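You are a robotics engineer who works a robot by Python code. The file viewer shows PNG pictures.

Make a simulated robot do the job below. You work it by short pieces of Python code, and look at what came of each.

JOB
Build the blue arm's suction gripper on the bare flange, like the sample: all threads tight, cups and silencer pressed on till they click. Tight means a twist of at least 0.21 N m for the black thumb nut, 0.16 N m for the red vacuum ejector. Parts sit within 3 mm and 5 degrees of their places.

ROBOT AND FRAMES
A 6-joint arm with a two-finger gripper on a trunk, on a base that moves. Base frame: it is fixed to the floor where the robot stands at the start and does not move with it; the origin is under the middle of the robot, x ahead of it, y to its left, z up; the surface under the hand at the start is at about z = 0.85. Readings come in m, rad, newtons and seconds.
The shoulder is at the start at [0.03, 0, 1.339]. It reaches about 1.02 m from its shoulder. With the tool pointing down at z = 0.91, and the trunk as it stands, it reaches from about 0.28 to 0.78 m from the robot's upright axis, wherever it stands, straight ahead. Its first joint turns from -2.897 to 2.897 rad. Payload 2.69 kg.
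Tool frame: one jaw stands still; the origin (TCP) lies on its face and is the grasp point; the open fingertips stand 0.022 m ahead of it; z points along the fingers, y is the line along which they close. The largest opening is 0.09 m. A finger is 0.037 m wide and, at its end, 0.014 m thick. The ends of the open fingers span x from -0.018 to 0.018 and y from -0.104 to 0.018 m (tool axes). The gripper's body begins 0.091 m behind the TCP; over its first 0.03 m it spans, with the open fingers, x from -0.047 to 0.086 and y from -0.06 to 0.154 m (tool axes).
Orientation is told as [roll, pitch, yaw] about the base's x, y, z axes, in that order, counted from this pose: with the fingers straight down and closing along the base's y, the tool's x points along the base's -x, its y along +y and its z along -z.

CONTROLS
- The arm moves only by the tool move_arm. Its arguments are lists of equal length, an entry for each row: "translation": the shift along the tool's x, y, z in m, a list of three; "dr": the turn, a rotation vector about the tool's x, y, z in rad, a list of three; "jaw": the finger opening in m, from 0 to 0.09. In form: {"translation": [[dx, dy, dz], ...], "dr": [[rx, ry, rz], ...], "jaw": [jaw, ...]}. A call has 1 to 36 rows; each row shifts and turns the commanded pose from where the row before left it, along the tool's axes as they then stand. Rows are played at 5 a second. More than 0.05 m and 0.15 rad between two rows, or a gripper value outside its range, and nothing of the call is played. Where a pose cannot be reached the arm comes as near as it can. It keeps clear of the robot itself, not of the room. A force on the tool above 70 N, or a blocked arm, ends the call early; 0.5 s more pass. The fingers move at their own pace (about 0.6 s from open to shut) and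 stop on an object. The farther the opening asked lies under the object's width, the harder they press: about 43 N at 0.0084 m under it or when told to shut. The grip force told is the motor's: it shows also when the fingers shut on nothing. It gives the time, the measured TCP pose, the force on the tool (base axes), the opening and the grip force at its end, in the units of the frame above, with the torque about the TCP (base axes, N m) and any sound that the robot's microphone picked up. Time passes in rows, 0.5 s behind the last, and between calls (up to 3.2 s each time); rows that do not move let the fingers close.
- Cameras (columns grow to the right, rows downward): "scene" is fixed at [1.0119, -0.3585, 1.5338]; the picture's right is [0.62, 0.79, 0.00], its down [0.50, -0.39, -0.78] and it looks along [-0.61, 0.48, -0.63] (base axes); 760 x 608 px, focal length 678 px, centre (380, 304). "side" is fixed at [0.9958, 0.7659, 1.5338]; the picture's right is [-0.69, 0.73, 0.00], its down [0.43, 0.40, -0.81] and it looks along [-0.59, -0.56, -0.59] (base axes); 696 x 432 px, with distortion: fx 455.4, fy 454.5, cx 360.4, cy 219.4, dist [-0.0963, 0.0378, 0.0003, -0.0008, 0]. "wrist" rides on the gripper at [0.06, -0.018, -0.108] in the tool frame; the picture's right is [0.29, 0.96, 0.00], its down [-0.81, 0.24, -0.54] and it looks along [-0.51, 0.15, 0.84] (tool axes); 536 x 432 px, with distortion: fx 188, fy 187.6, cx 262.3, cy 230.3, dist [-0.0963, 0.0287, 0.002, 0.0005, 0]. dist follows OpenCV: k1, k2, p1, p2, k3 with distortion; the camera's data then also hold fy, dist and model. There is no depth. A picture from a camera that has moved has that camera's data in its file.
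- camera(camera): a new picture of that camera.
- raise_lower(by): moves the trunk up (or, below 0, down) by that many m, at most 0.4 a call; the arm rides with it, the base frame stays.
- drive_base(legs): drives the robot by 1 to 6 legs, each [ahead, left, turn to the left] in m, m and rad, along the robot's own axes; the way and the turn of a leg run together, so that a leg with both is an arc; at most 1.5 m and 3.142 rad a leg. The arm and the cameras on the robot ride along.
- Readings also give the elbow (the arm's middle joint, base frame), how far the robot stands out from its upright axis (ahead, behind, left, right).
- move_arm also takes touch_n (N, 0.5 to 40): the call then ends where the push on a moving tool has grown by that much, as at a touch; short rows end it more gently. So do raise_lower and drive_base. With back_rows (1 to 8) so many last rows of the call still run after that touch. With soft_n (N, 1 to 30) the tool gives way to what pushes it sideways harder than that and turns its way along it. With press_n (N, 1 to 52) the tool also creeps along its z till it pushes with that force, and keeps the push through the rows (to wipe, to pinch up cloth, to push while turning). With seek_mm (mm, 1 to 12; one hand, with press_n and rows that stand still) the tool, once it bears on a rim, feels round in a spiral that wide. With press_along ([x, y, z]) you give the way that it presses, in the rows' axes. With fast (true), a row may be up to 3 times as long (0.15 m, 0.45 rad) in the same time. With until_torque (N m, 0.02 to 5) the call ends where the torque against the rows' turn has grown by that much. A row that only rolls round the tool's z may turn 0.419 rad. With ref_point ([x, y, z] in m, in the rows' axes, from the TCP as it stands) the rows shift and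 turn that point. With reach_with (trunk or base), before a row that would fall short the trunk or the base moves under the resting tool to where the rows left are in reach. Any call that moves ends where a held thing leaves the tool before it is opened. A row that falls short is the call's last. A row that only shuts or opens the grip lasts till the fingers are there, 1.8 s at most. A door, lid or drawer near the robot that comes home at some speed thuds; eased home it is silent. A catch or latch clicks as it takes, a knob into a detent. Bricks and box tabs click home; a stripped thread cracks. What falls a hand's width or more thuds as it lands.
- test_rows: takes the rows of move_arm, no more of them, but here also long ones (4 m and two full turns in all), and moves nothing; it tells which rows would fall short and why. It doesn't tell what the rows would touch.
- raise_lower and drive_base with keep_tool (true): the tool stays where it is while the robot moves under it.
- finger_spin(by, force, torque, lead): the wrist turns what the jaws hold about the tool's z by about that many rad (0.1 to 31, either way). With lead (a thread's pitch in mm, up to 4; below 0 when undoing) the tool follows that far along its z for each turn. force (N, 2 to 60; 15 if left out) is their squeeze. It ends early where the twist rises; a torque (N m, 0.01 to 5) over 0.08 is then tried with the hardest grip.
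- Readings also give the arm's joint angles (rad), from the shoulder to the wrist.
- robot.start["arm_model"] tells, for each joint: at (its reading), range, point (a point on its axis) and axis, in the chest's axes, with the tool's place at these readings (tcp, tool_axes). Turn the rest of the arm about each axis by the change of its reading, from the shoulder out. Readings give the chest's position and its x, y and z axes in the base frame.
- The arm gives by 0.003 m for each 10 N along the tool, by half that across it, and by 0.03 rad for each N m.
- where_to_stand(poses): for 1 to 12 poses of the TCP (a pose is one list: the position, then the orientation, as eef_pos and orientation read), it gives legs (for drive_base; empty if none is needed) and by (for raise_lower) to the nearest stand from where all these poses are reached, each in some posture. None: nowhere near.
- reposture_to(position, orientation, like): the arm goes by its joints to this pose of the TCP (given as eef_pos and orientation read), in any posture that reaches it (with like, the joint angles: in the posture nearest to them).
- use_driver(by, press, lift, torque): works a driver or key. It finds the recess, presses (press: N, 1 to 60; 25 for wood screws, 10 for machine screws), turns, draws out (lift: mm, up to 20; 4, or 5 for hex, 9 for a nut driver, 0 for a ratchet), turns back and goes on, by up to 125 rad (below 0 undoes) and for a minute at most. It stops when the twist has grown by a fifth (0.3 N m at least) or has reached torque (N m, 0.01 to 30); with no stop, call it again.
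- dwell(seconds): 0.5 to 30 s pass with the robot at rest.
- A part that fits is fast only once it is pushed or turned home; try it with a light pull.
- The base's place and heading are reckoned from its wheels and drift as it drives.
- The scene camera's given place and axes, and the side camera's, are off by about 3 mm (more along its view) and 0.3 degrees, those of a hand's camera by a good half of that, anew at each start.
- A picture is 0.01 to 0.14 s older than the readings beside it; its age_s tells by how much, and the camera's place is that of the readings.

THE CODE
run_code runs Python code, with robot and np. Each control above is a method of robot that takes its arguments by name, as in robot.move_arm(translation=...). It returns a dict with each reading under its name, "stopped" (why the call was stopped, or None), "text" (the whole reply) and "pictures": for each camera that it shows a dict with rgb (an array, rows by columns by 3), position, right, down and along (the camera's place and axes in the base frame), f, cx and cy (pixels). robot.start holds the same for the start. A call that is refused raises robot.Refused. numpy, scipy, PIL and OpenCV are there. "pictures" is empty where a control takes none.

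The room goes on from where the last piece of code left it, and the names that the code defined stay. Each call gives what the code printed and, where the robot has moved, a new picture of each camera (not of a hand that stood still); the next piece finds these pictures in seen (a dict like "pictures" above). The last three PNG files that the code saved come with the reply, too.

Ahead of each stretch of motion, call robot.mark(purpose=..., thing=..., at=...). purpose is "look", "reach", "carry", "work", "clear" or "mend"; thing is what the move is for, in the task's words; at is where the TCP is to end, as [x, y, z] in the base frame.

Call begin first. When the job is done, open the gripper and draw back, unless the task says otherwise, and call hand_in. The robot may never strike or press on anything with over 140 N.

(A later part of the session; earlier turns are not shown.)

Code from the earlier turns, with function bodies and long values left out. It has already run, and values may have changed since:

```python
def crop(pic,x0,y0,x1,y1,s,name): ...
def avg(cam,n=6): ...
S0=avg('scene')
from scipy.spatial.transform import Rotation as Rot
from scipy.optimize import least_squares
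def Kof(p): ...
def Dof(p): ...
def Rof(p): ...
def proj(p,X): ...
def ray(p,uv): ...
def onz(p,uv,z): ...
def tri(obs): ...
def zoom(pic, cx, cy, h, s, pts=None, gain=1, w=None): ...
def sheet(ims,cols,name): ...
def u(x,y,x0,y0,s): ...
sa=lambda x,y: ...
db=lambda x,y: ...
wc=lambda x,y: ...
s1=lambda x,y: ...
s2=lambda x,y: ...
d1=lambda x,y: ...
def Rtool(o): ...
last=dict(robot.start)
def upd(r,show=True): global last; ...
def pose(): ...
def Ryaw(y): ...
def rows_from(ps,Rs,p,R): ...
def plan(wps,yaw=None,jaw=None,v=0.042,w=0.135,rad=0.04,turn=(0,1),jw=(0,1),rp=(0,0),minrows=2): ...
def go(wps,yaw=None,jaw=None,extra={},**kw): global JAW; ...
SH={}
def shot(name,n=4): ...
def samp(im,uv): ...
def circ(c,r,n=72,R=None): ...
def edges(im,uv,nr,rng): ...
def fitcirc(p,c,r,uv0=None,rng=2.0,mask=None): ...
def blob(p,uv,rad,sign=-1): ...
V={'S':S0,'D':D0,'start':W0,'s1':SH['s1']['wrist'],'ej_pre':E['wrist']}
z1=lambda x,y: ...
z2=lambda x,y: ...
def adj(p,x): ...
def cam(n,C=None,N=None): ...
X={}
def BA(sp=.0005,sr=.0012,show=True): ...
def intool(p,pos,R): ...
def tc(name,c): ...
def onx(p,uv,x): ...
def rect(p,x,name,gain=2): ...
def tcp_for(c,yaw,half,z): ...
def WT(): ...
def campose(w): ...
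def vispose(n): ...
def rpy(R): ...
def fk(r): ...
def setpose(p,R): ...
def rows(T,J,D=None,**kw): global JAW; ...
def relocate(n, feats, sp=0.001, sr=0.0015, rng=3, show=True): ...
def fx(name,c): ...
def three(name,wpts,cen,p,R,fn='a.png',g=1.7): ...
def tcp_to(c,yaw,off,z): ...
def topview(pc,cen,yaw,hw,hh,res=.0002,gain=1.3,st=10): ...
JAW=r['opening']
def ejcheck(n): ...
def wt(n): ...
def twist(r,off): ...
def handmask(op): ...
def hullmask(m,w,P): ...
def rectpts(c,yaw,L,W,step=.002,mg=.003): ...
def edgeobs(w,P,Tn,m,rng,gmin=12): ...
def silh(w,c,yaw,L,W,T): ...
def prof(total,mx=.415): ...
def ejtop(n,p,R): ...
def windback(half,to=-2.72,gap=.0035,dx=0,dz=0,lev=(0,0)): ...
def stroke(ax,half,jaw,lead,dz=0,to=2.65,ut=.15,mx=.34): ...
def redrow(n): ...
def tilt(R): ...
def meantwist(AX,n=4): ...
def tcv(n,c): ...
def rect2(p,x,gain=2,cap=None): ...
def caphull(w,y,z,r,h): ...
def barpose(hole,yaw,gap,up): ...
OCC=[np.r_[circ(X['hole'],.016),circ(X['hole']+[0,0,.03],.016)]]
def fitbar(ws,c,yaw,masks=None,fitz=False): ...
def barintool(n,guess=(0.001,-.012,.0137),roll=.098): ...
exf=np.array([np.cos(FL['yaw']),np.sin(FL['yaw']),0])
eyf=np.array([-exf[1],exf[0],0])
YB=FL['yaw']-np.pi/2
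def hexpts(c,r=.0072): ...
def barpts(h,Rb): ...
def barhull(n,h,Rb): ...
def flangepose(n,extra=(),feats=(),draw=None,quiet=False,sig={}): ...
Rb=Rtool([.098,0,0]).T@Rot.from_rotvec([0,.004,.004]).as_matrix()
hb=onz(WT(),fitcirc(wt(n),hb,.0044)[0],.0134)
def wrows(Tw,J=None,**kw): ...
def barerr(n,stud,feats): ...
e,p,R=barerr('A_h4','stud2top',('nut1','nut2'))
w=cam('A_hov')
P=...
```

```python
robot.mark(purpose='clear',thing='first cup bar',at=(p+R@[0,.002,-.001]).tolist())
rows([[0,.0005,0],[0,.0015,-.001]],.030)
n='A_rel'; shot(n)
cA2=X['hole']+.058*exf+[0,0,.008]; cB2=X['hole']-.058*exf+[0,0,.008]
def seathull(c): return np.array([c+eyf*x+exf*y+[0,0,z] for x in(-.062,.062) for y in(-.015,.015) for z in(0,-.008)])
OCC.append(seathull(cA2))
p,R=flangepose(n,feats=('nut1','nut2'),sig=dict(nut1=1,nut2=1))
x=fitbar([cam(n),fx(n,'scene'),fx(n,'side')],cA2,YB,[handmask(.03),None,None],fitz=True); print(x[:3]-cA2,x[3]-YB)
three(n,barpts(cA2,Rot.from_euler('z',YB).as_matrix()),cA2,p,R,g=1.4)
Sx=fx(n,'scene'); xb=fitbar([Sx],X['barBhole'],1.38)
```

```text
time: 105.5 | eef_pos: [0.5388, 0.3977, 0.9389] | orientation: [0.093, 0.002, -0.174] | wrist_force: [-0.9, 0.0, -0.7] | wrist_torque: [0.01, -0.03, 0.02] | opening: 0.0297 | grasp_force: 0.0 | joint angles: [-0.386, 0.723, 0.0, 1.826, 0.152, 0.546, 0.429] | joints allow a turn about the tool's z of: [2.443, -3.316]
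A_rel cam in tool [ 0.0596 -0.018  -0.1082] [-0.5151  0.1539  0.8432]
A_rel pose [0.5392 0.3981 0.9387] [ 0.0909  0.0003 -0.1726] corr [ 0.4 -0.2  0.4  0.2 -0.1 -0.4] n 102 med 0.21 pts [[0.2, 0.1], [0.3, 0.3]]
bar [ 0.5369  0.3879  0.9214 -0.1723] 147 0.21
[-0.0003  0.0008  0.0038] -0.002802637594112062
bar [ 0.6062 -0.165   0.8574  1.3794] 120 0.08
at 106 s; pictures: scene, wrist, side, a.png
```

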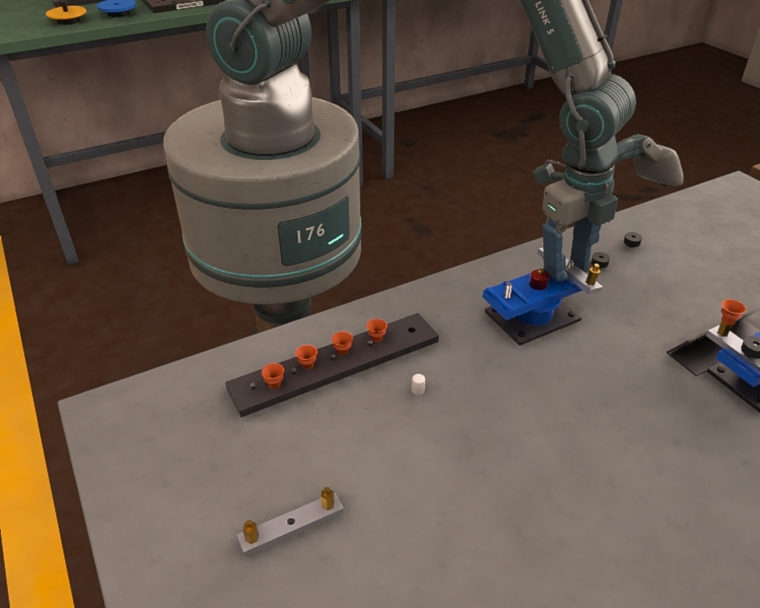

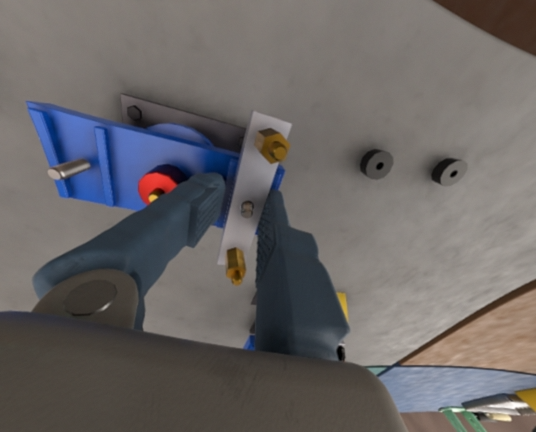

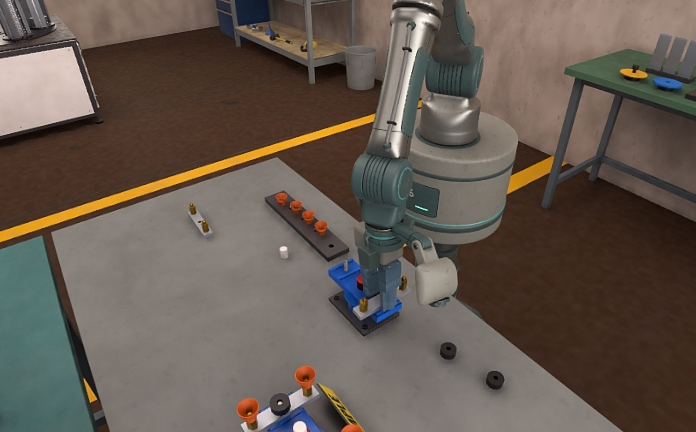

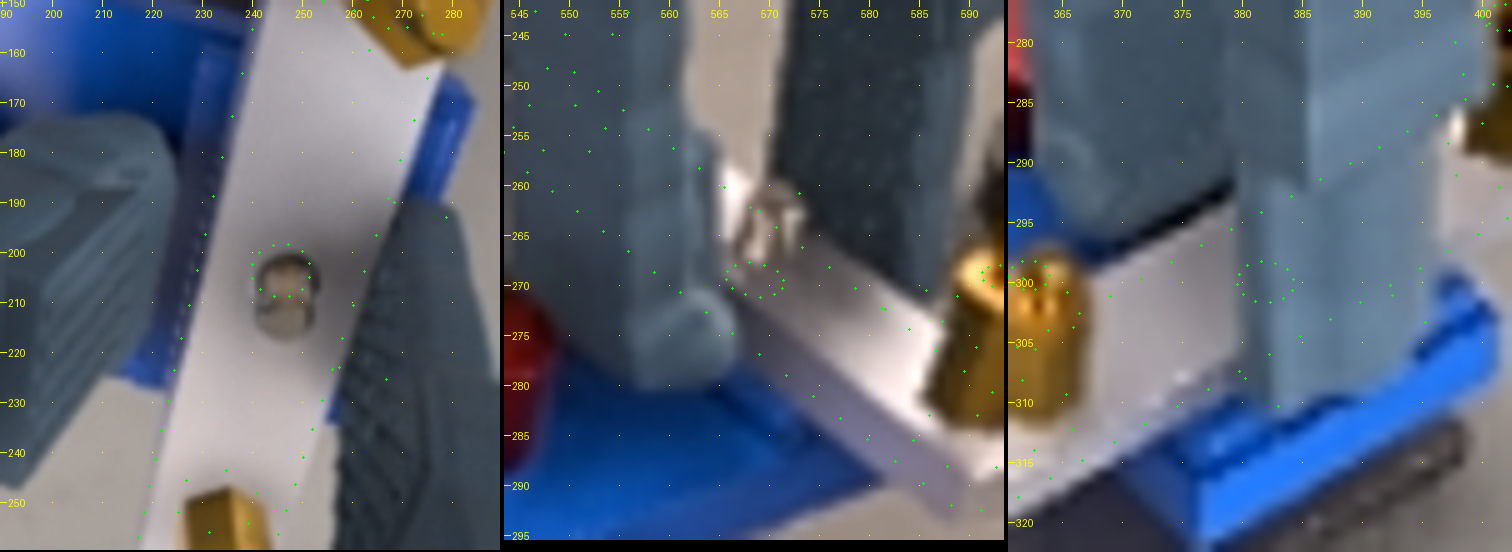

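```python
n='A_rel'; shot(n,8); V[n]=SH[n]['wrist']
sheet([zoom(wt('A_h4'),250,198,95,6,None,1.4,w=48),zoom(wt('A_rel'),250,198,95,6,None,1.4,w=48)],2,'b.png')
sheet([zoom(fx('A_h4','scene'),572,270,30,10,None,1.5,w=36),zoom(fx('A_rel','scene'),572,270,30,10,None,1.5,w=36),zoom(fx('A_h4','side'),382,297,27,11,None,1.5,w=32),zoom(fx('A_rel','side'),382,297,27,11,None,1.5,w=32)],2,'a.png')
```

```text
A_rel cam in tool [ 0.0596 -0.018  -0.1082] [-0.5151  0.1539  0.8432]
at 106 s; pictures: b.png, a.png
```

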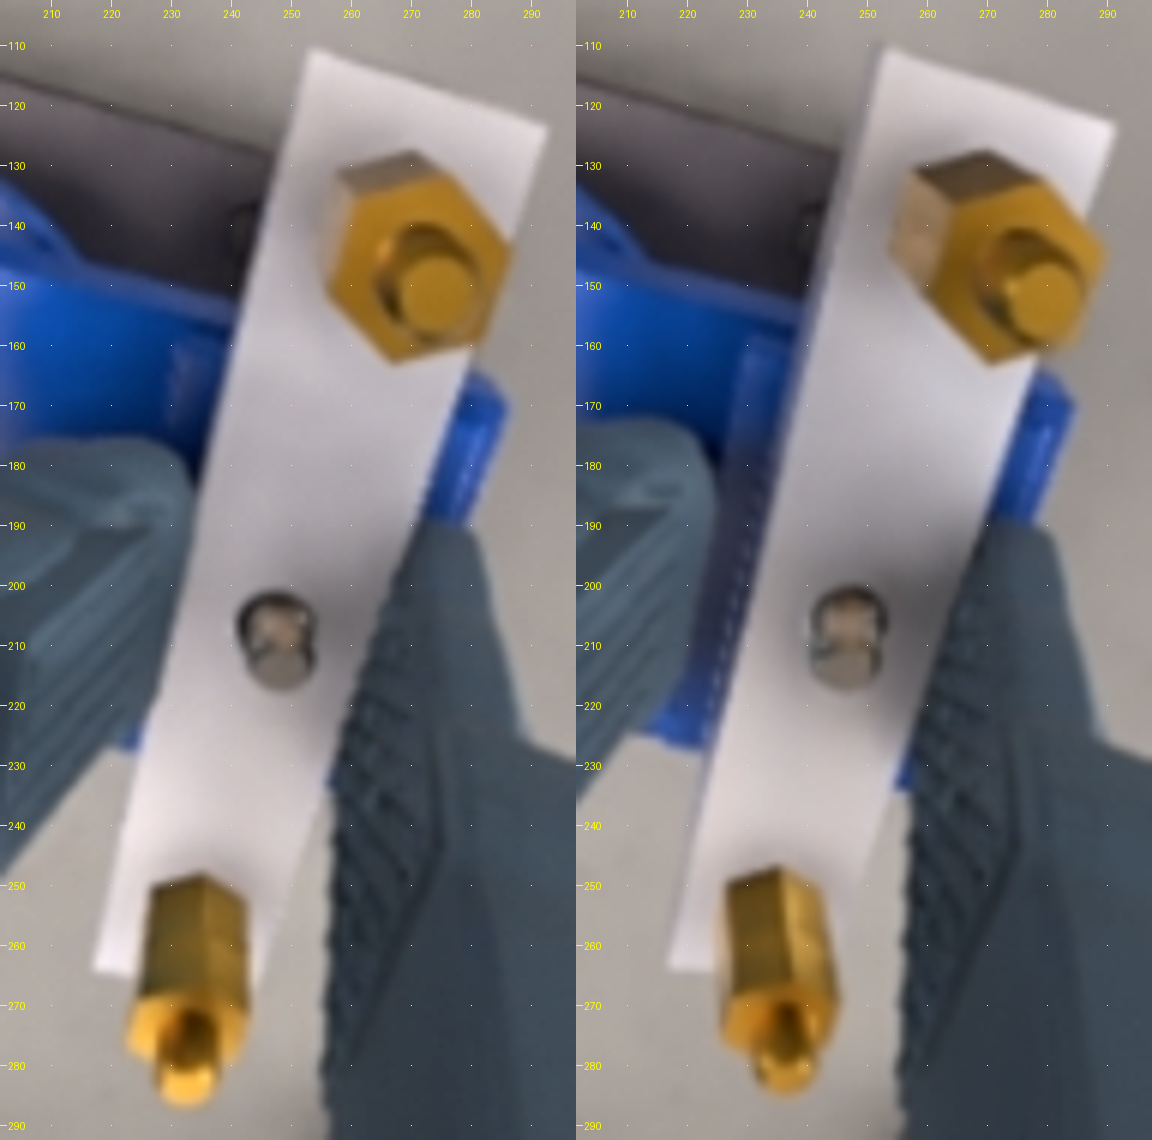

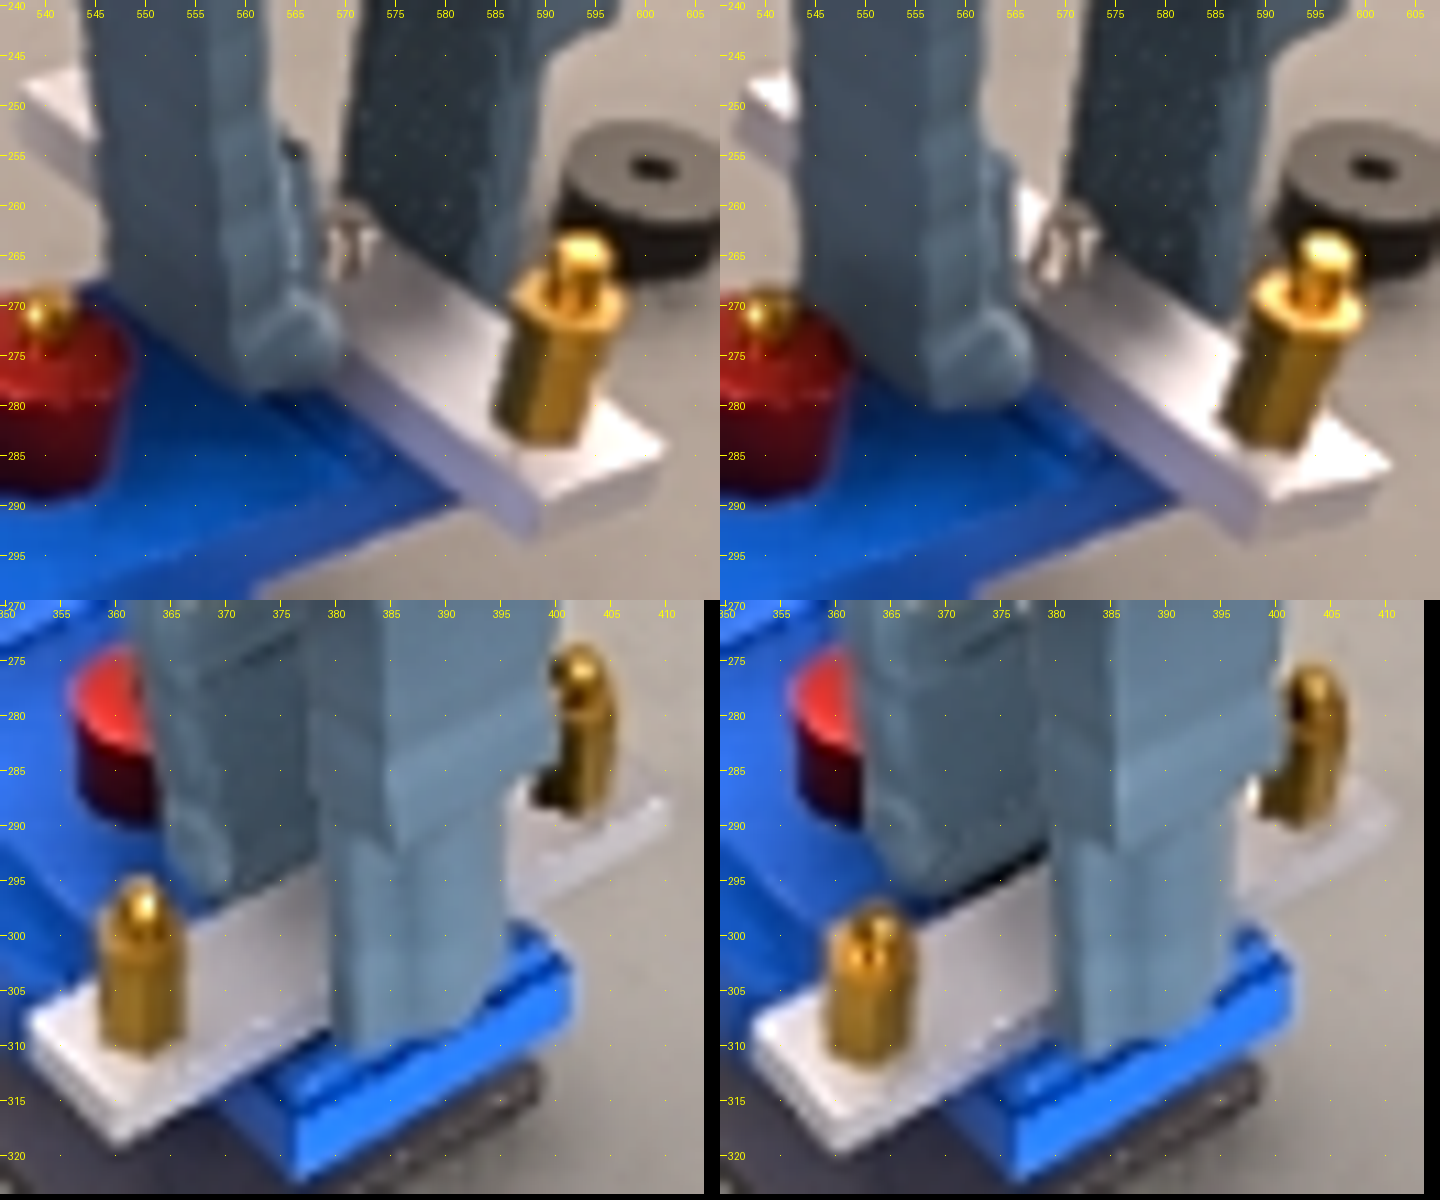

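```python
def fl(P): d=np.array(P)-(X['hole']+.058*exf); return np.round(np.array([-d@eyf,d@exf,d[2]])*1e3,1)
for n,ob in dict(A_rel=[('w',(-.06,-.012,0),(252.5,110.2)),('w',(-.06,.012,0),(291.2,123)),('w',(.06,-.012,0),(216.8,264)),('w',(-.046,0,.03),(280,152.5)),('w',(.046,0,.03),(236.3,281)),('s',(.06,-.012,0),(590.2,288.8)),('s',(.06,.012,0),(602.7,286)),('s',(-.06,-.012,0),(537.5,248)),('s',(.046,0,.03),(596.3,264.7)),('d',(.06,-.012,0),(352.2,307.8)),('d',(.06,.012,0),(360.4,317.3))],
  A_h4=[('w',(-.06,-.012,0),(253,110.2)),('w',(-.06,.012,0),(292.9,123.3)),('w',(.06,-.012,0),(216.8,264.2)),('w',(-.046,0,.03),(274.3,151)),('w',(.046,0,.03),(232.5,283)),('s',(.06,-.012,0),(589.6,289.8)),('s',(.06,.012,0),(602.2,284.3)),('s',(-.06,-.012,0),(537,248.3)),('s',(.046,0,.03),(593.5,264.5)),('d',(.06,-.012,0),(351.8,307.8)),('d',(.06,.012,0),(360.3,316.3))]).items():
    C=dict(w=cam(n),s=fx(n,'scene'),d=fx(n,'side'))
    Tf=lambda x,P:cA2+x[:3]+Rot.from_euler('xyz',[x[3],x[4],YB+x[5]]).apply(P)
    s=least_squares(lambda x:np.concatenate([proj(C[c],Tf(x,P))[0]-uv for c,P,uv in ob]),np.zeros(6),x_scale=1e-3); print(n,s.x,np.round(s.fun,1))
    for P in[(-.028,-.012,-.008),(.028,-.012,-.008),(-.028,.012,-.008),(.028,.012,-.008),(0,0,-.008),(0,0,0)]: print('  ',P,fl(Tf(s.x,P)))
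    p,R=vispose(n); print('  tip',fl(p+R@[0,0,.022]))
P=[X['hole']+exf*a+eyf*b+[0,0,z] for a in(-.039,-.045,-.071,-.077,.039,.045,.071,.077) for b in(-.028,.028) for z in(0,.004)]
sheet([zoom(S0,510,297,20,16,proj(cam('S'),P),1.3,w=24),zoom(S0,568,272,20,16,proj(cam('S'),P),1.3,w=24),zoom(V['ej_t'],228,252,20,16,proj(cam('ej_t'),P),1.2,w=24),zoom(V['ej_s1'],320,170,32,10,proj(cam('ej_s1'),P),1.3,w=38)],2,'a.png')
```

```text
A_rel [-0.0005  0.0005  0.0053 -0.1311 -0.0014 -0.0036] [ 0.4 -0.4 -0.1 -0.1 -0.4  0.4 -0.4 -0.   0.7  0.4  0.3  0.3 -0.3  0.1
  0.6  0.1 -0.4  0.7  0.2  0.1 -0.1 -0.2]
   (-0.028, -0.012, -0.008) [-28.7 -12.5   6.9]
   (0.028, -0.012, -0.008) [ 27.3 -12.7   7. ]
   (-0.028, 0.012, -0.008) [-28.6  11.3   3.7]
   (0.028, 0.012, -0.008) [27.4 11.1  3.8]
   (0, 0, -0.008) [-0.6 -0.7  5.4]
   (0, 0, 0) [-0.6  0.4 13.3]
  tip [ 0.1 13.3  7.2]
A_h4 [-0.0005 -0.0006  0.0068 -0.015  -0.0035 -0.0036] [ 0.3 -0.5 -0.  -0.1 -0.1  0.3 -0.3  0.1  0.2 -0.3  0.4 -0.5  0.3  0.4
  0.6  0.1  0.4  0.8  0.1 -0.3 -0.5 -0.6]
   (-0.028, -0.012, -0.008) [-28.4 -12.7   6.9]
   (0.028, -0.012, -0.008) [ 27.6 -12.9   7.1]
   (-0.028, 0.012, -0.008) [-28.3  11.3   6.5]
   (0.028, 0.012, -0.008) [27.7 11.1  6.7]
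   (0, 0, -0.008) [-0.4 -0.8  6.8]
   (0, 0, 0) [-0.4 -0.7 14.8]
  tip [ 0.5 11.9  7.2]
at 106 s; pictures: a.png
```

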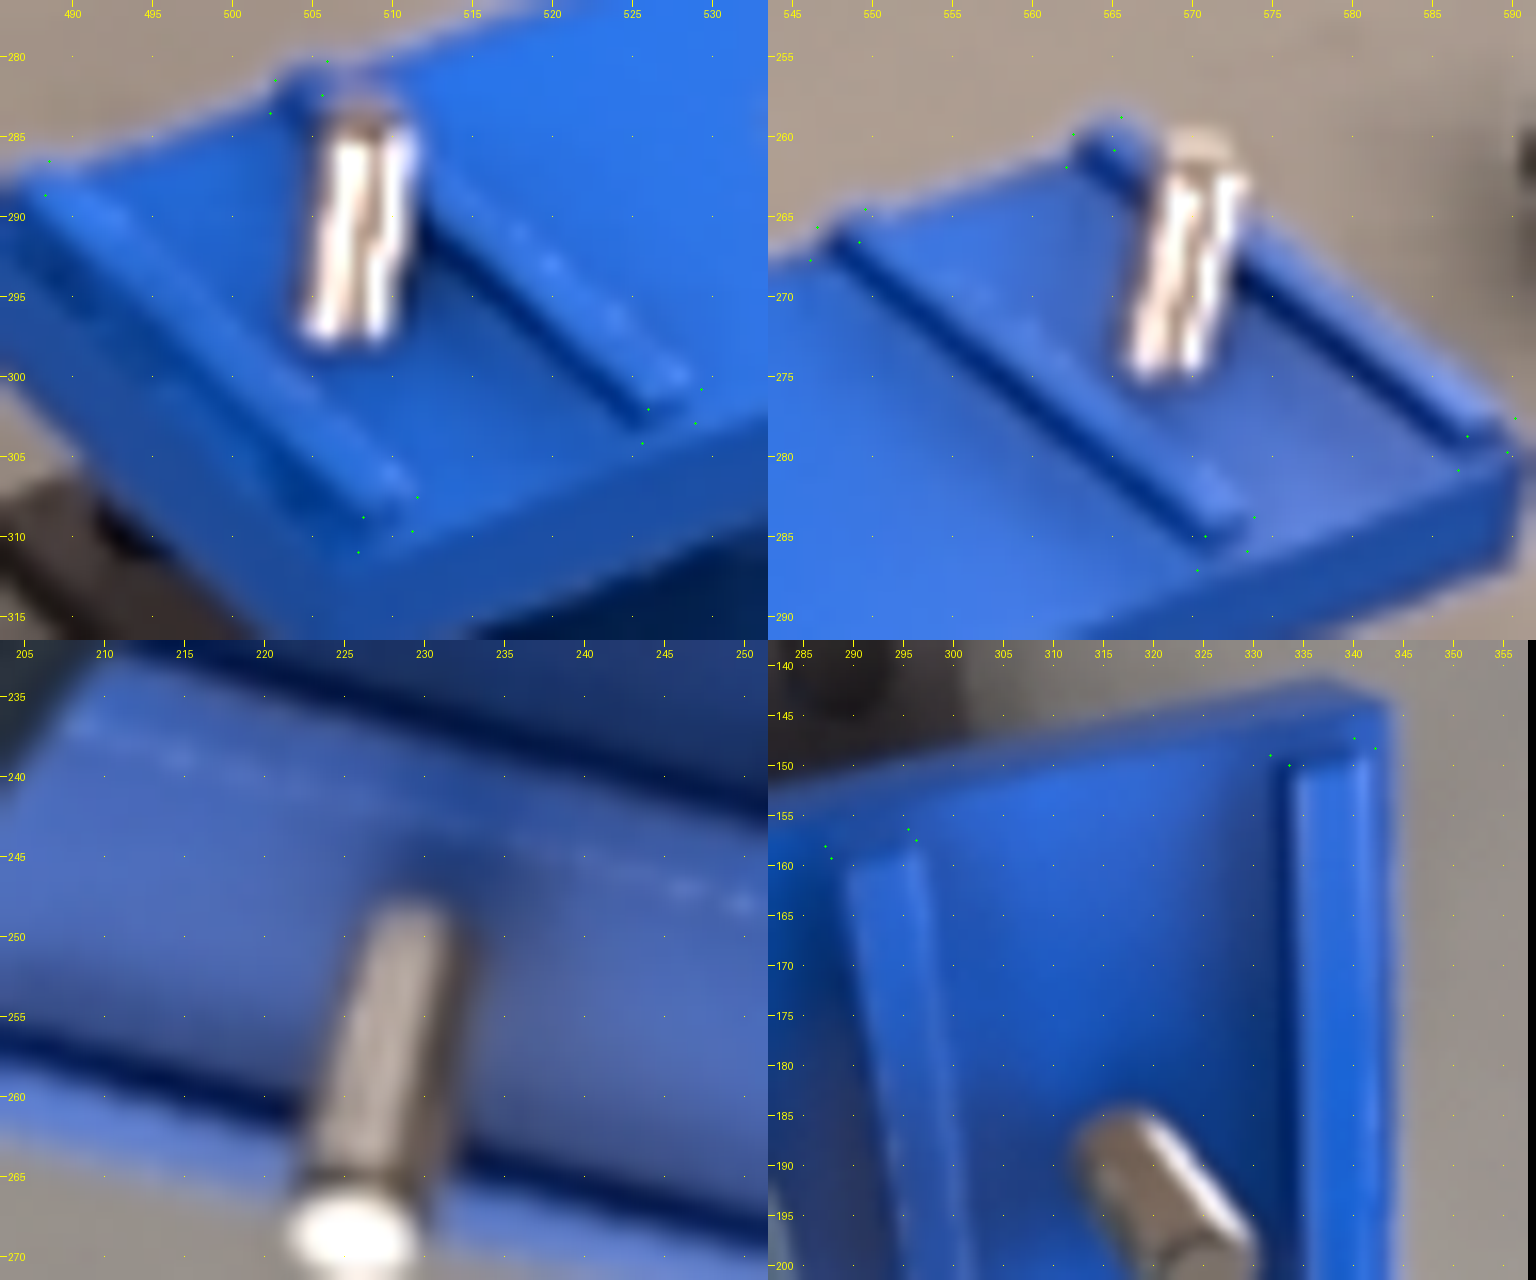

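```python
p,R=vispose('A_rel')
robot.mark(purpose='mend',thing='first cup bar',at=(p+[0,0,.002]).tolist())
rows([[0,0,0]]*8,[.019]*7+[.030],[[0,0,0]]*2+[[-.027,0,0]]*3+[[0,0,0]]*3,ref_point=[0,-.024,.012])
n='A_rel2'; shot(n)
p,R=flangepose(n,feats=('nut1','nut2'),sig=dict(nut1=1,nut2=1))
x=fitbar([cam(n),fx(n,'scene'),fx(n,'side')],cA2,YB,[handmask(.03),None,None],fitz=True); print(x[:3]-cA2,x[3]-YB)
three(n,barpts(cA2,Rot.from_euler('z',YB).as_matrix()),cA2,p,R,g=1.4)
```

```text
time: 107.9 | eef_pos: [0.5389, 0.397, 0.9404] | orientation: [0.169, -0.005, -0.171] | wrist_force: [0.0, -0.4, 0.1] | mean force: [-0.22, -1.37, -0.51] | wrist_torque: [-0.01, 0.0, -0.02] | opening: 0.0304 | grasp_force: 0.1 | joint angles: [-0.356, 0.707, 0.0, 1.864, 0.307, 0.497, 0.264] | joints allow a turn about the tool's z of: [2.618, -3.142]
A_rel2 cam in tool [ 0.0591 -0.0156 -0.109 ] [-0.5138  0.1546  0.8439]
A_rel2 pose [0.5398 0.3981 0.9415] [ 0.1702 -0.0035 -0.1743] corr [-1.1 -0.2 -0.1  0.1  0.4  0.3] n 102 med 0.2 pts [[0.0, -0.1], [-0.1, -0.0]]
bar [ 0.5379  0.3874  0.9197 -0.1796] 208 0.14
[0.0007 0.0004 0.0021] -0.01010304519013891
at 108 s; pictures: scene, wrist, side, a.png
```

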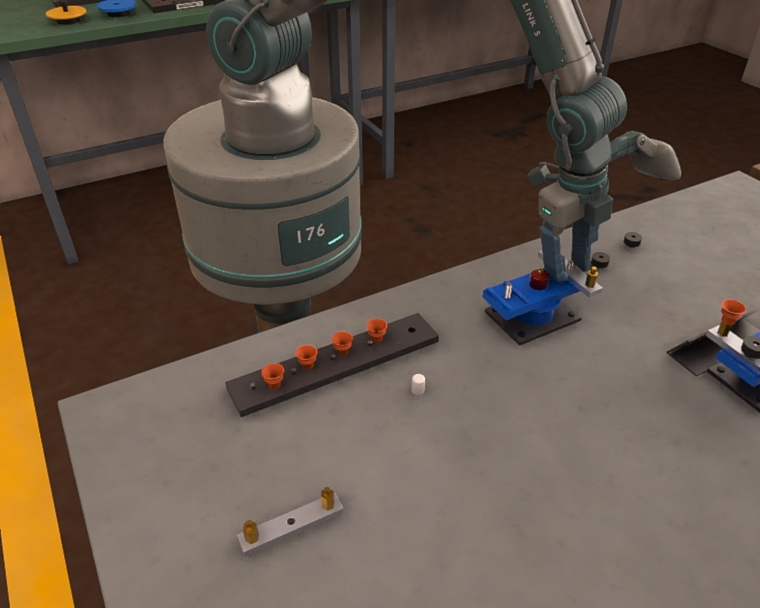

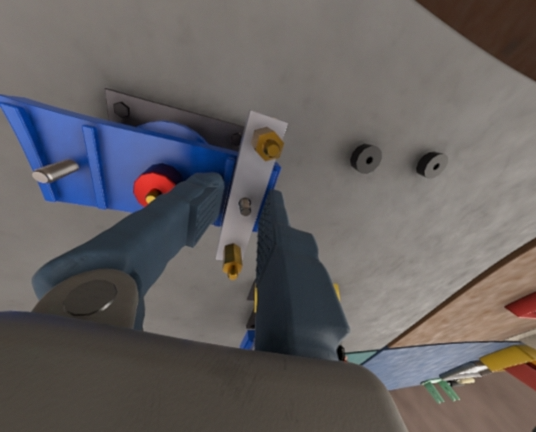

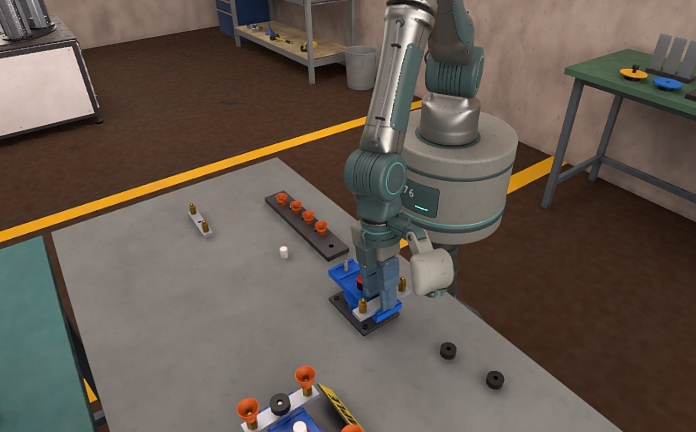

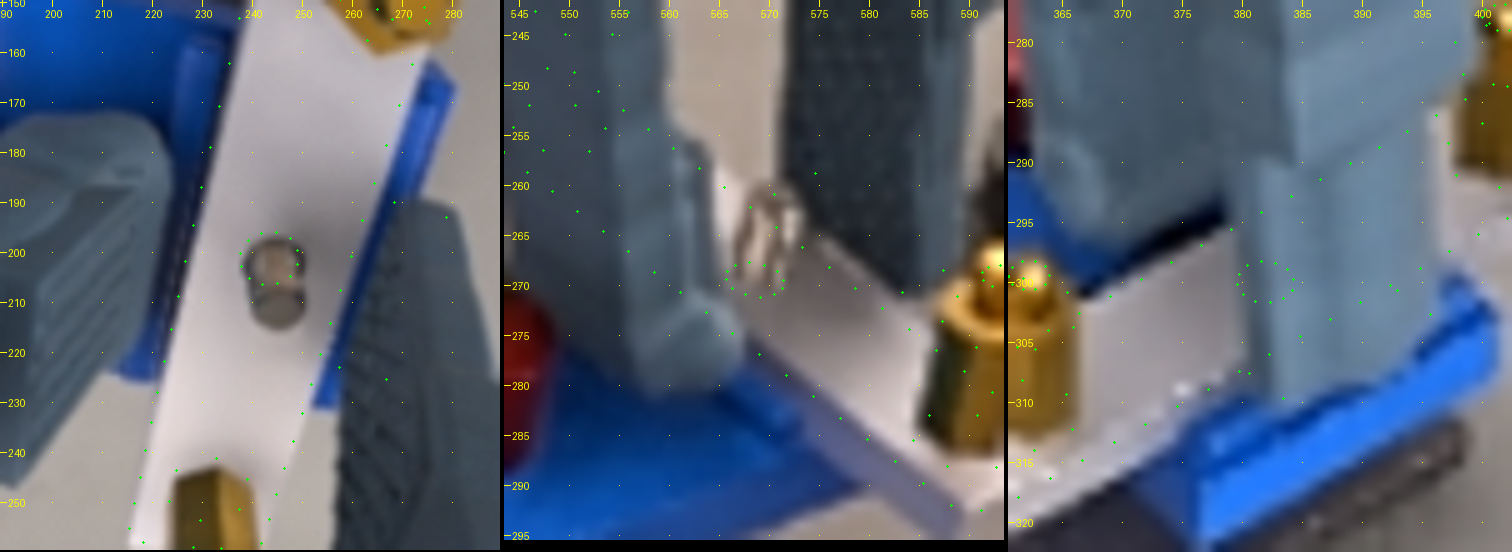

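```python
cA2[2]=cB2[2]=X['hole'][2]+.010
def seathull(c): return np.array([c+eyf*x+exf*y+[0,0,z] for x in(-.062,.062) for y in(-.015,.015) for z in(0,-.010)])
OCC[-1]=seathull(cA2)
ROLL=.17
def barpose(hole,yaw,gap,up):
    Rr=Rtool([ROLL,0,yaw]); ey=np.array([-np.sin(yaw),np.cos(yaw),0])
    return hole+ey*(.012+gap)+[0,0,up]-Rr@np.array([0,0,.0166])
cB=np.array([.6063,-.1651,.8574]); yB=1.3794
setpose(p,R); tgt=barpose(cB,yB,.002,.018)
robot.mark(purpose='reach',thing='second cup bar',at=tgt.tolist())
go([[p[0],p[1],1.01],[tgt[0],tgt[1],.975],tgt],yaw=yB,rp=(ROLL,0),turn=(.1,.88),rad=.035,v=.047)
n='B_pre'; d=shot(n); V[n]=d['wrist']; p,R=vispose(n)
cw=onz(cam(n),fitcirc(cam(n),cB,.0045,rng=3)[0],.8574); print(cw)
xw=fitbar([cam(n)],cw,yB,[handmask(.031)],fitz=True); print('hole in tool',(xw[:3]-p)@R)
x=fitbar([fx(n,'scene'),fx(n,'side')],cA2,YB,fitz=True); print(x[:3]-cA2,x[3]-YB)
Pm=barpts(x[:3],Rot.from_euler('z',x[3]).as_matrix())
sheet([zoom(fx(n,'scene'),565,265,38,9,proj(fx(n,'scene'),Pm),1.2,w=42),zoom(fx(n,'side'),382,297,31,11,proj(fx(n,'side'),Pm),1.2,w=34)],2,'a.png')
```

```text
time: 112.3 | eef_pos: [0.5926, -0.164, 0.8903] | orientation: [0.173, -0.01, 1.377] | wrist_force: [0.3, -0.3, 0.1] | wrist_torque: [-0.02, 0.02, 0.0] | opening: 0.0304 | grasp_force: 0.0 | joint angles: [0.522, 1.096, 0.0, 1.178, -0.056, 1.03, -1.868] | joints allow a turn about the tool's z of: [4.887, -1.047]
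   rows 17 err mm [-2.7128 -1.029  -1.4607]
B_pre cam in tool [ 0.0601 -0.019  -0.1081] [-0.5108  0.1523  0.8461]
[ 0.606  -0.1635  0.8574]
bar [ 0.6059 -0.1642  0.8582  1.3792] 93 0.08
hole in tool [-0.003  -0.0174  0.0292]
bar [ 0.5377  0.3874  0.9195 -0.1792] 205 0.11
[ 0.0005  0.0003 -0.0001] -0.009670464072490309
at 112 s; pictures: scene, wrist, side, a.png
```

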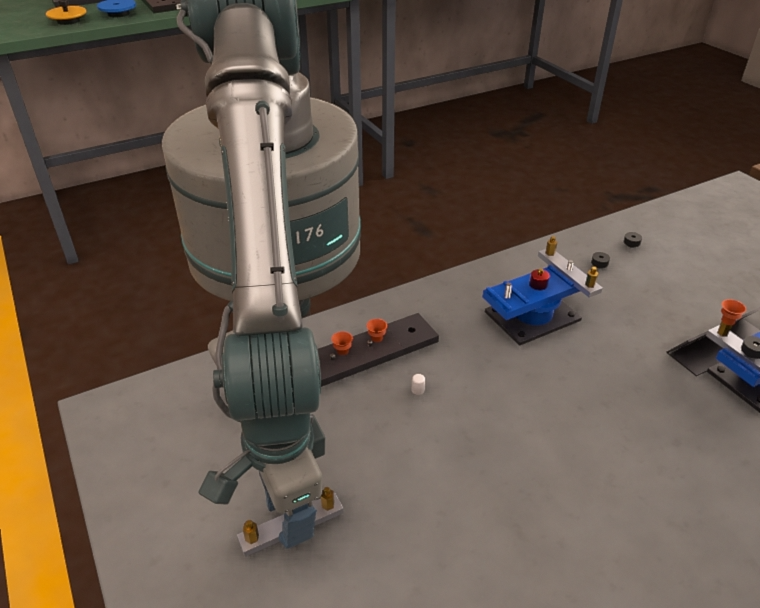

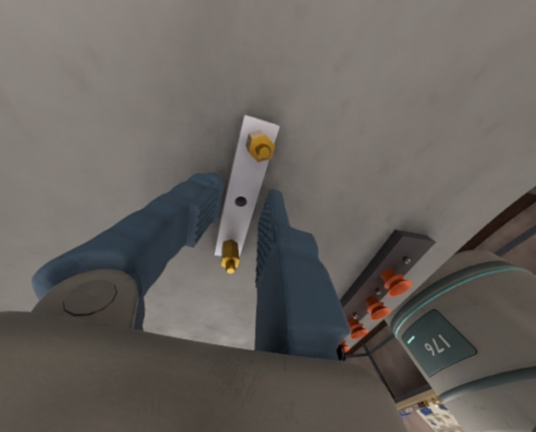

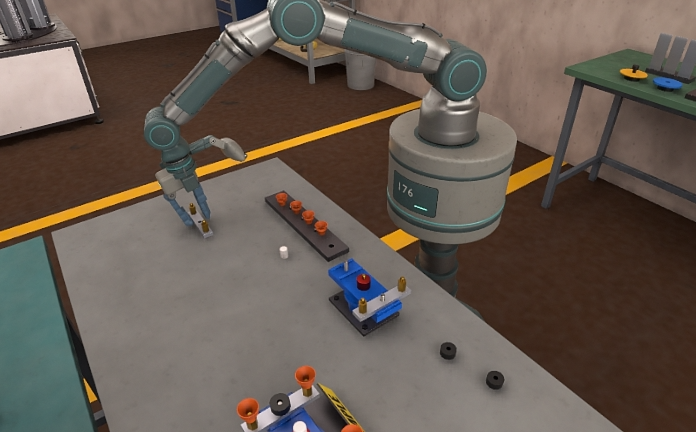

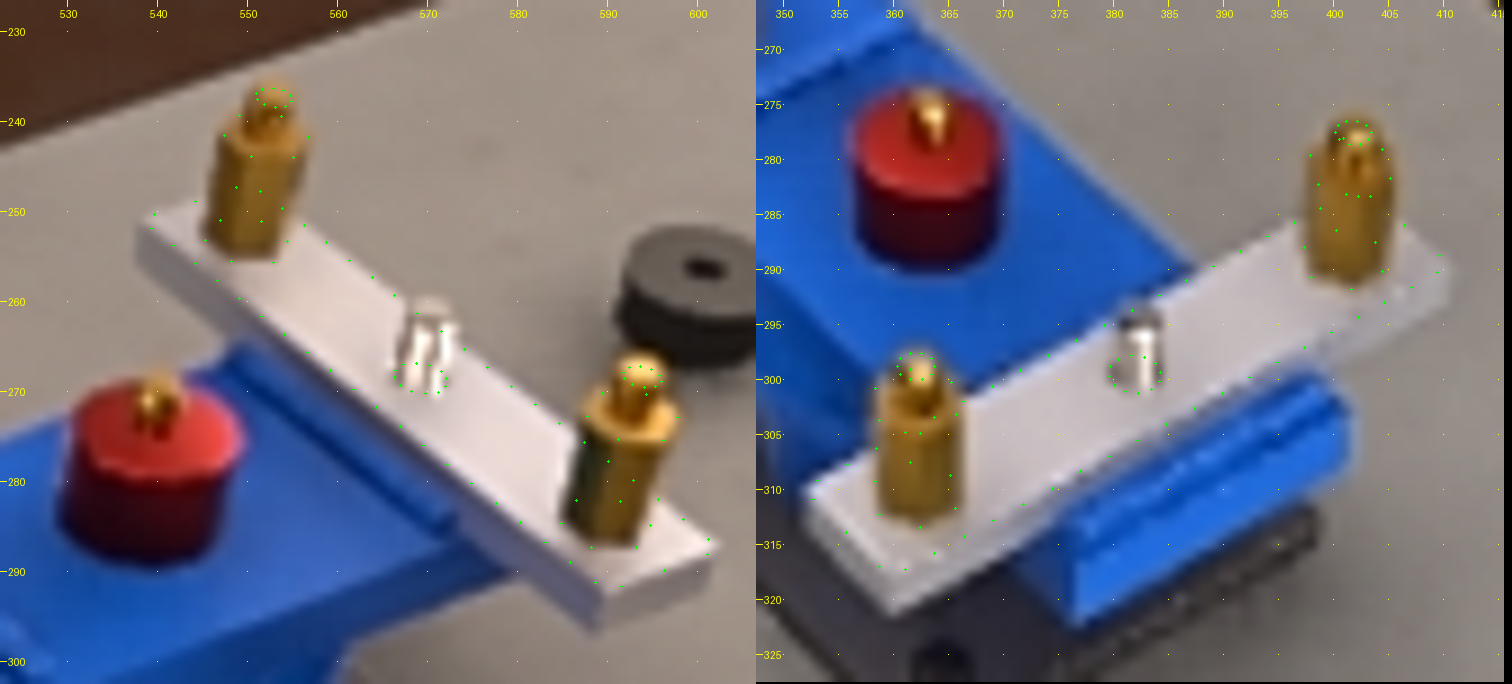

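```python
BARA=x.copy()
robot.mark(purpose='reach',thing='second cup bar',at=barpose(cB,yB,0,0).tolist())
r=rows([[-.0015,-.0015,.005],[-.001,-.0013,.006],[0,-.0012,.0032],[0,-.001,0],[0,0,0],[0,0,0]],[JAW]*5+[.0155],[[0,.003,0]]*2+[[0,0,0]]*4)
n='B_g'; d=shot(n); V[n]=d['wrist']; p,R=vispose(n)
xw=fitbar([cam(n)],cB,yB,[handmask(.023)],fitz=True); print('hole in tool',(xw[:3]-p)@R,rpy(R)); RgB=R.copy()
hb,Rb=barintool(n,guess=(xw[:3]-p)@R,roll=rpy(R)[0])
three(n,[cB],cB,p+cB-xw[:3],R,g=1.4)
```

```text
time: 114.1 | eef_pos: [0.5979, -0.1615, 0.8771] | orientation: [0.166, 0.003, 1.386] | wrist_force: [0.6, -0.5, 6.2] | mean force: [-0.25, -0.03, 2.04] | wrist_torque: [-0.06, -0.13, 0.02] | opening: 0.0145 | grasp_force: 0.1 | joint angles: [0.511, 1.119, 0.0, 1.164, -0.065, 1.012, -1.859] | joints allow a turn about the tool's z of: [4.712, -1.047]
B_g cam in tool [ 0.0599 -0.019  -0.1087] [-0.5141  0.1551  0.8436]
bar [ 0.6077 -0.1644  0.858   1.3823] 59 0.06
hole in tool [ 0.0009 -0.0125  0.0179] [0.1665 0.0034 1.3855]
bar in tool [ 0.0009 -0.0125  0.0171 -0.0238 -0.0003 -0.002 ] 59 0.07
at 114 s; pictures: scene, wrist, side, a.png
```

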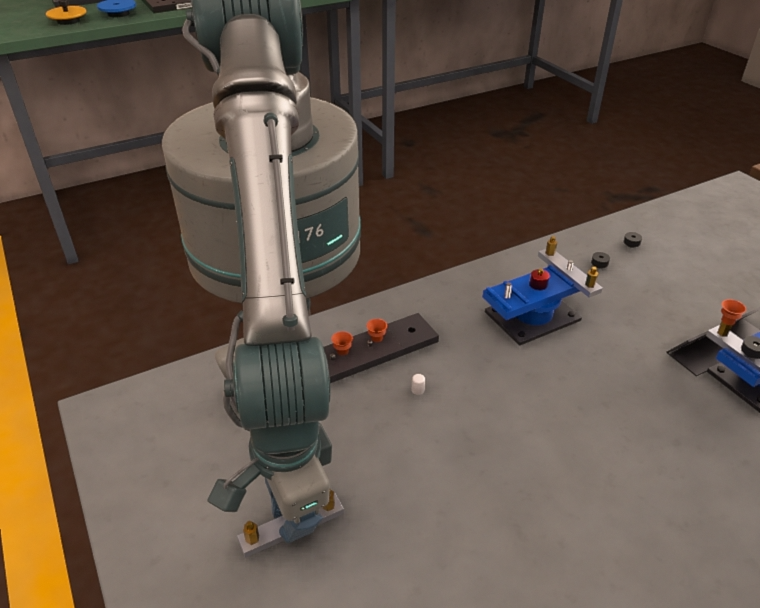

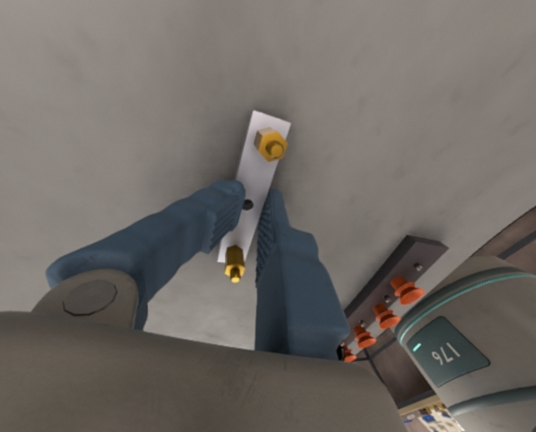

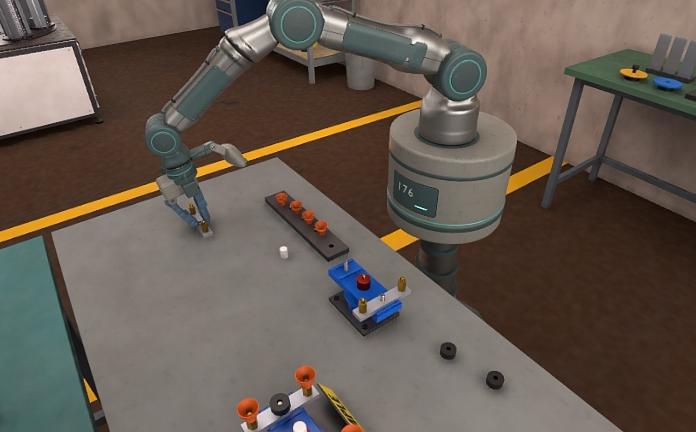

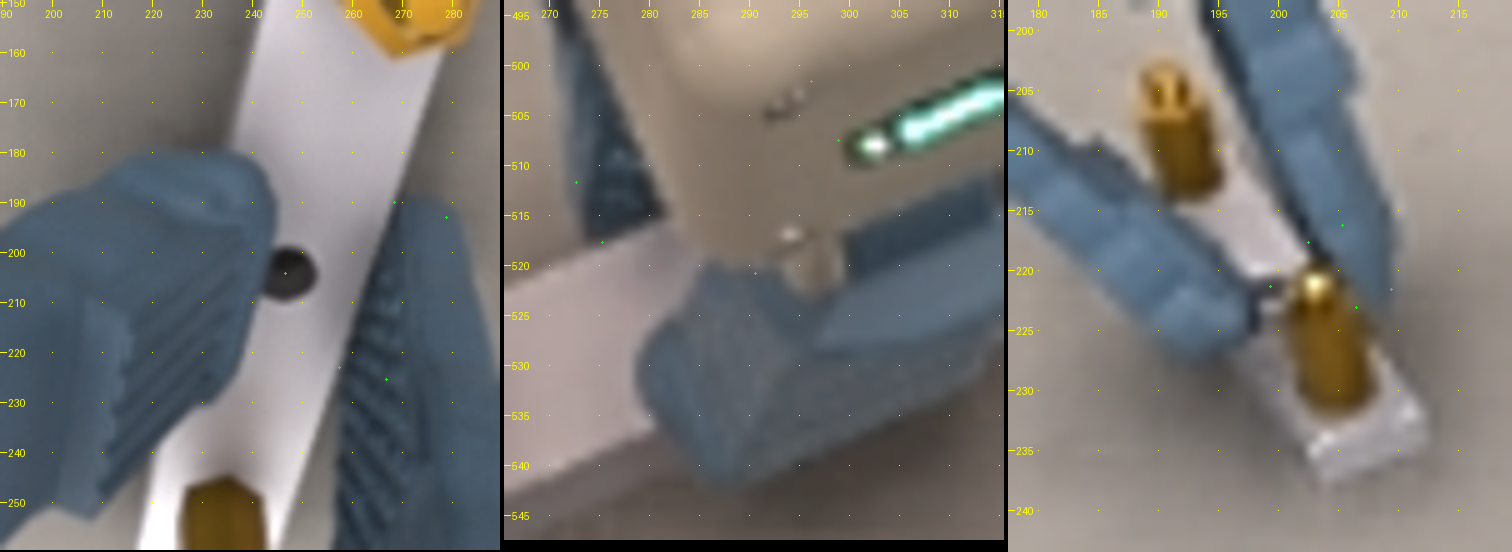

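```python
robot.mark(purpose='mend',thing='second cup bar',at=barpose(cB,yB,0,-.002).tolist())
dn=np.array([0,0,-1.])@R
rows([[0,.0005,0]],.028)
rows([dn*.001]*5,.028,touch_n=4)
n='B_t'; d=shot(n); V[n]=d['wrist']; p,R=vispose(n)
xw=fitbar([cam(n)],cB,yB,[handmask(.028)],fitz=True); print('hole in tool',(xw[:3]-p)@R,rpy(R))
hb,Rb=barintool(n,guess=(xw[:3]-p)@R,roll=rpy(R)[0])
three(n,[cB],cB,p+cB-xw[:3],R,g=1.4)
```

```text
time: 115.9 | eef_pos: [0.5963, -0.1609, 0.8749] | orientation: [0.168, 0.001, 1.386] | wrist_force: [0.1, -0.7, -0.5] | wrist_torque: [0.01, 0.01, 0.02] | opening: 0.0284 | grasp_force: 0.1 | joint angles: [0.513, 1.121, 0.0, 1.173, -0.065, 1.005, -1.861] | joints allow a turn about the tool's z of: [4.712, -1.047]
time: 117.3 | eef_pos: [0.5977, -0.1612, 0.8733] | orientation: [0.166, 0.001, 1.386] | wrist_force: [-0.5, 0.3, 2.2] | wrist_torque: [-0.02, -0.06, 0.02] | opening: 0.0284 | grasp_force: 0.1 | joint angles: [0.513, 1.124, 0.0, 1.168, -0.063, 1.005, -1.861] | joints allow a turn about the tool's z of: [4.712, -1.047] | stopped in row 5: the force on the tool changed by as much as was asked; the commanded pose now lies on the row's line, as far along as the tool got
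B_t cam in tool [ 0.0605 -0.0192 -0.1077] [-0.5132  0.1558  0.844 ]
bar [ 0.6454 -0.176   0.8574  1.3817] 1 0.0
hole in tool [ 0.0049 -0.0508  0.0071] [0.1669 0.0022 1.3862]
bar in tool [ 0.0049 -0.0515  0.007   0.      0.      0.0015] 1 0.0
at 117 s; pictures: scene, wrist, side, a.png
```

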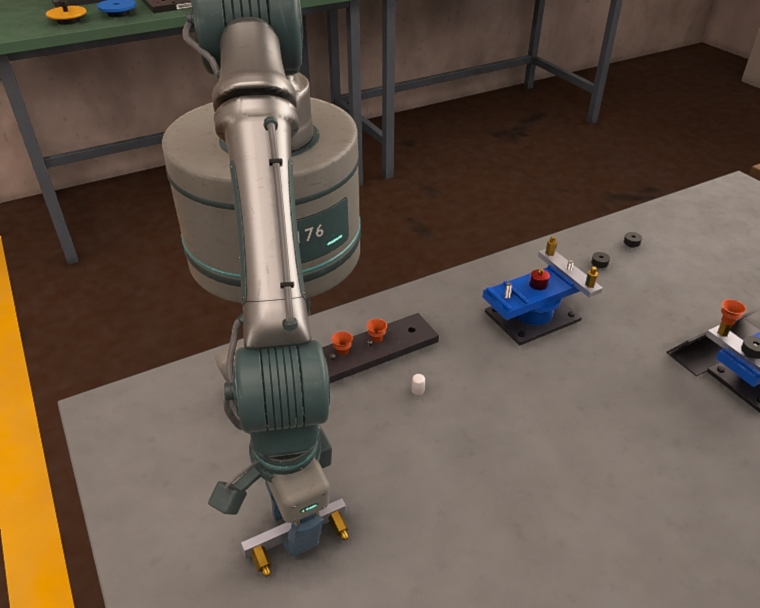

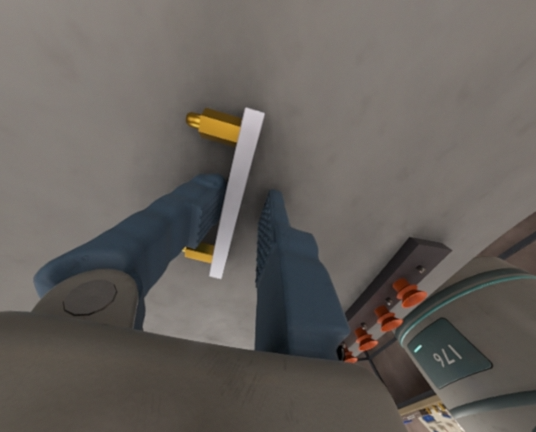

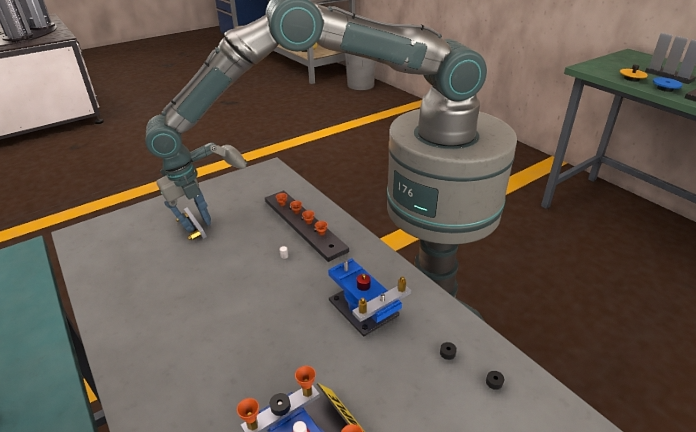

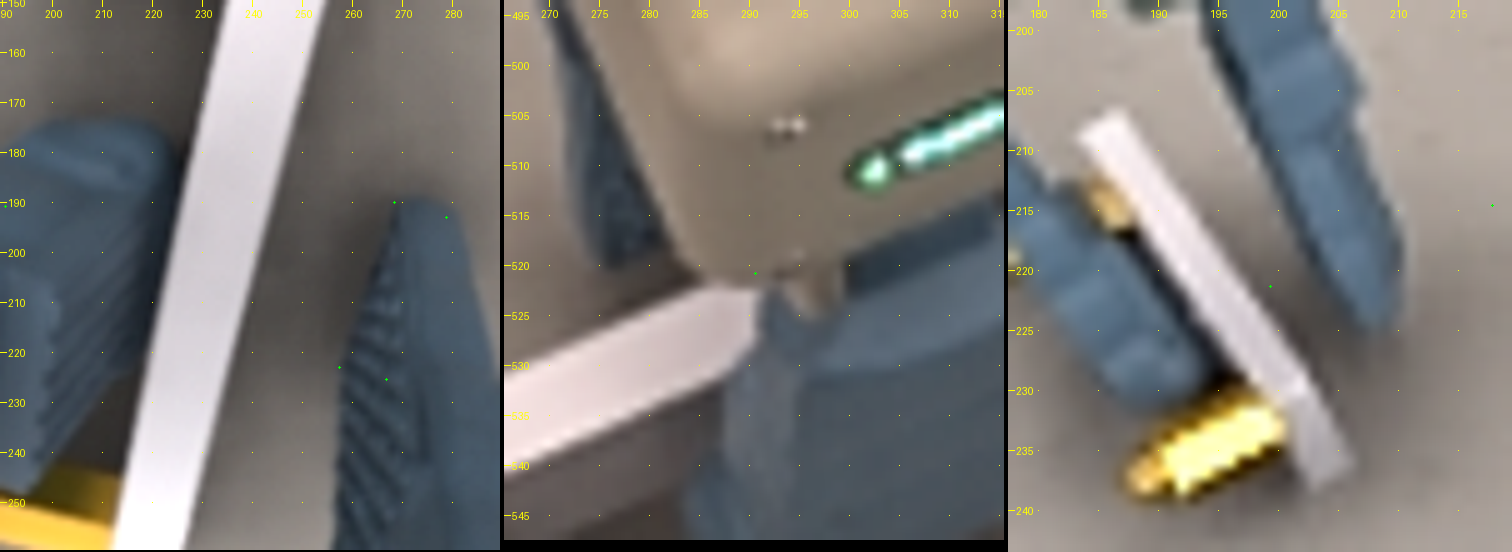

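```python
n='B_t'
sheet([zoom(V[n],228,195,95,6,None,1.3,w=50),zoom(fx(n,'scene'),297,535,47,8,None,1.4,w=60)],2,'a.png')
zoom(fx(n,'side'),195,222,22,20,None,1.1).save('b.png')
print(p,rpy(R))
```

```text
[ 0.5983 -0.1621  0.8728] [0.1669 0.0022 1.3862]
at 117 s; pictures: a.png, b.png
```

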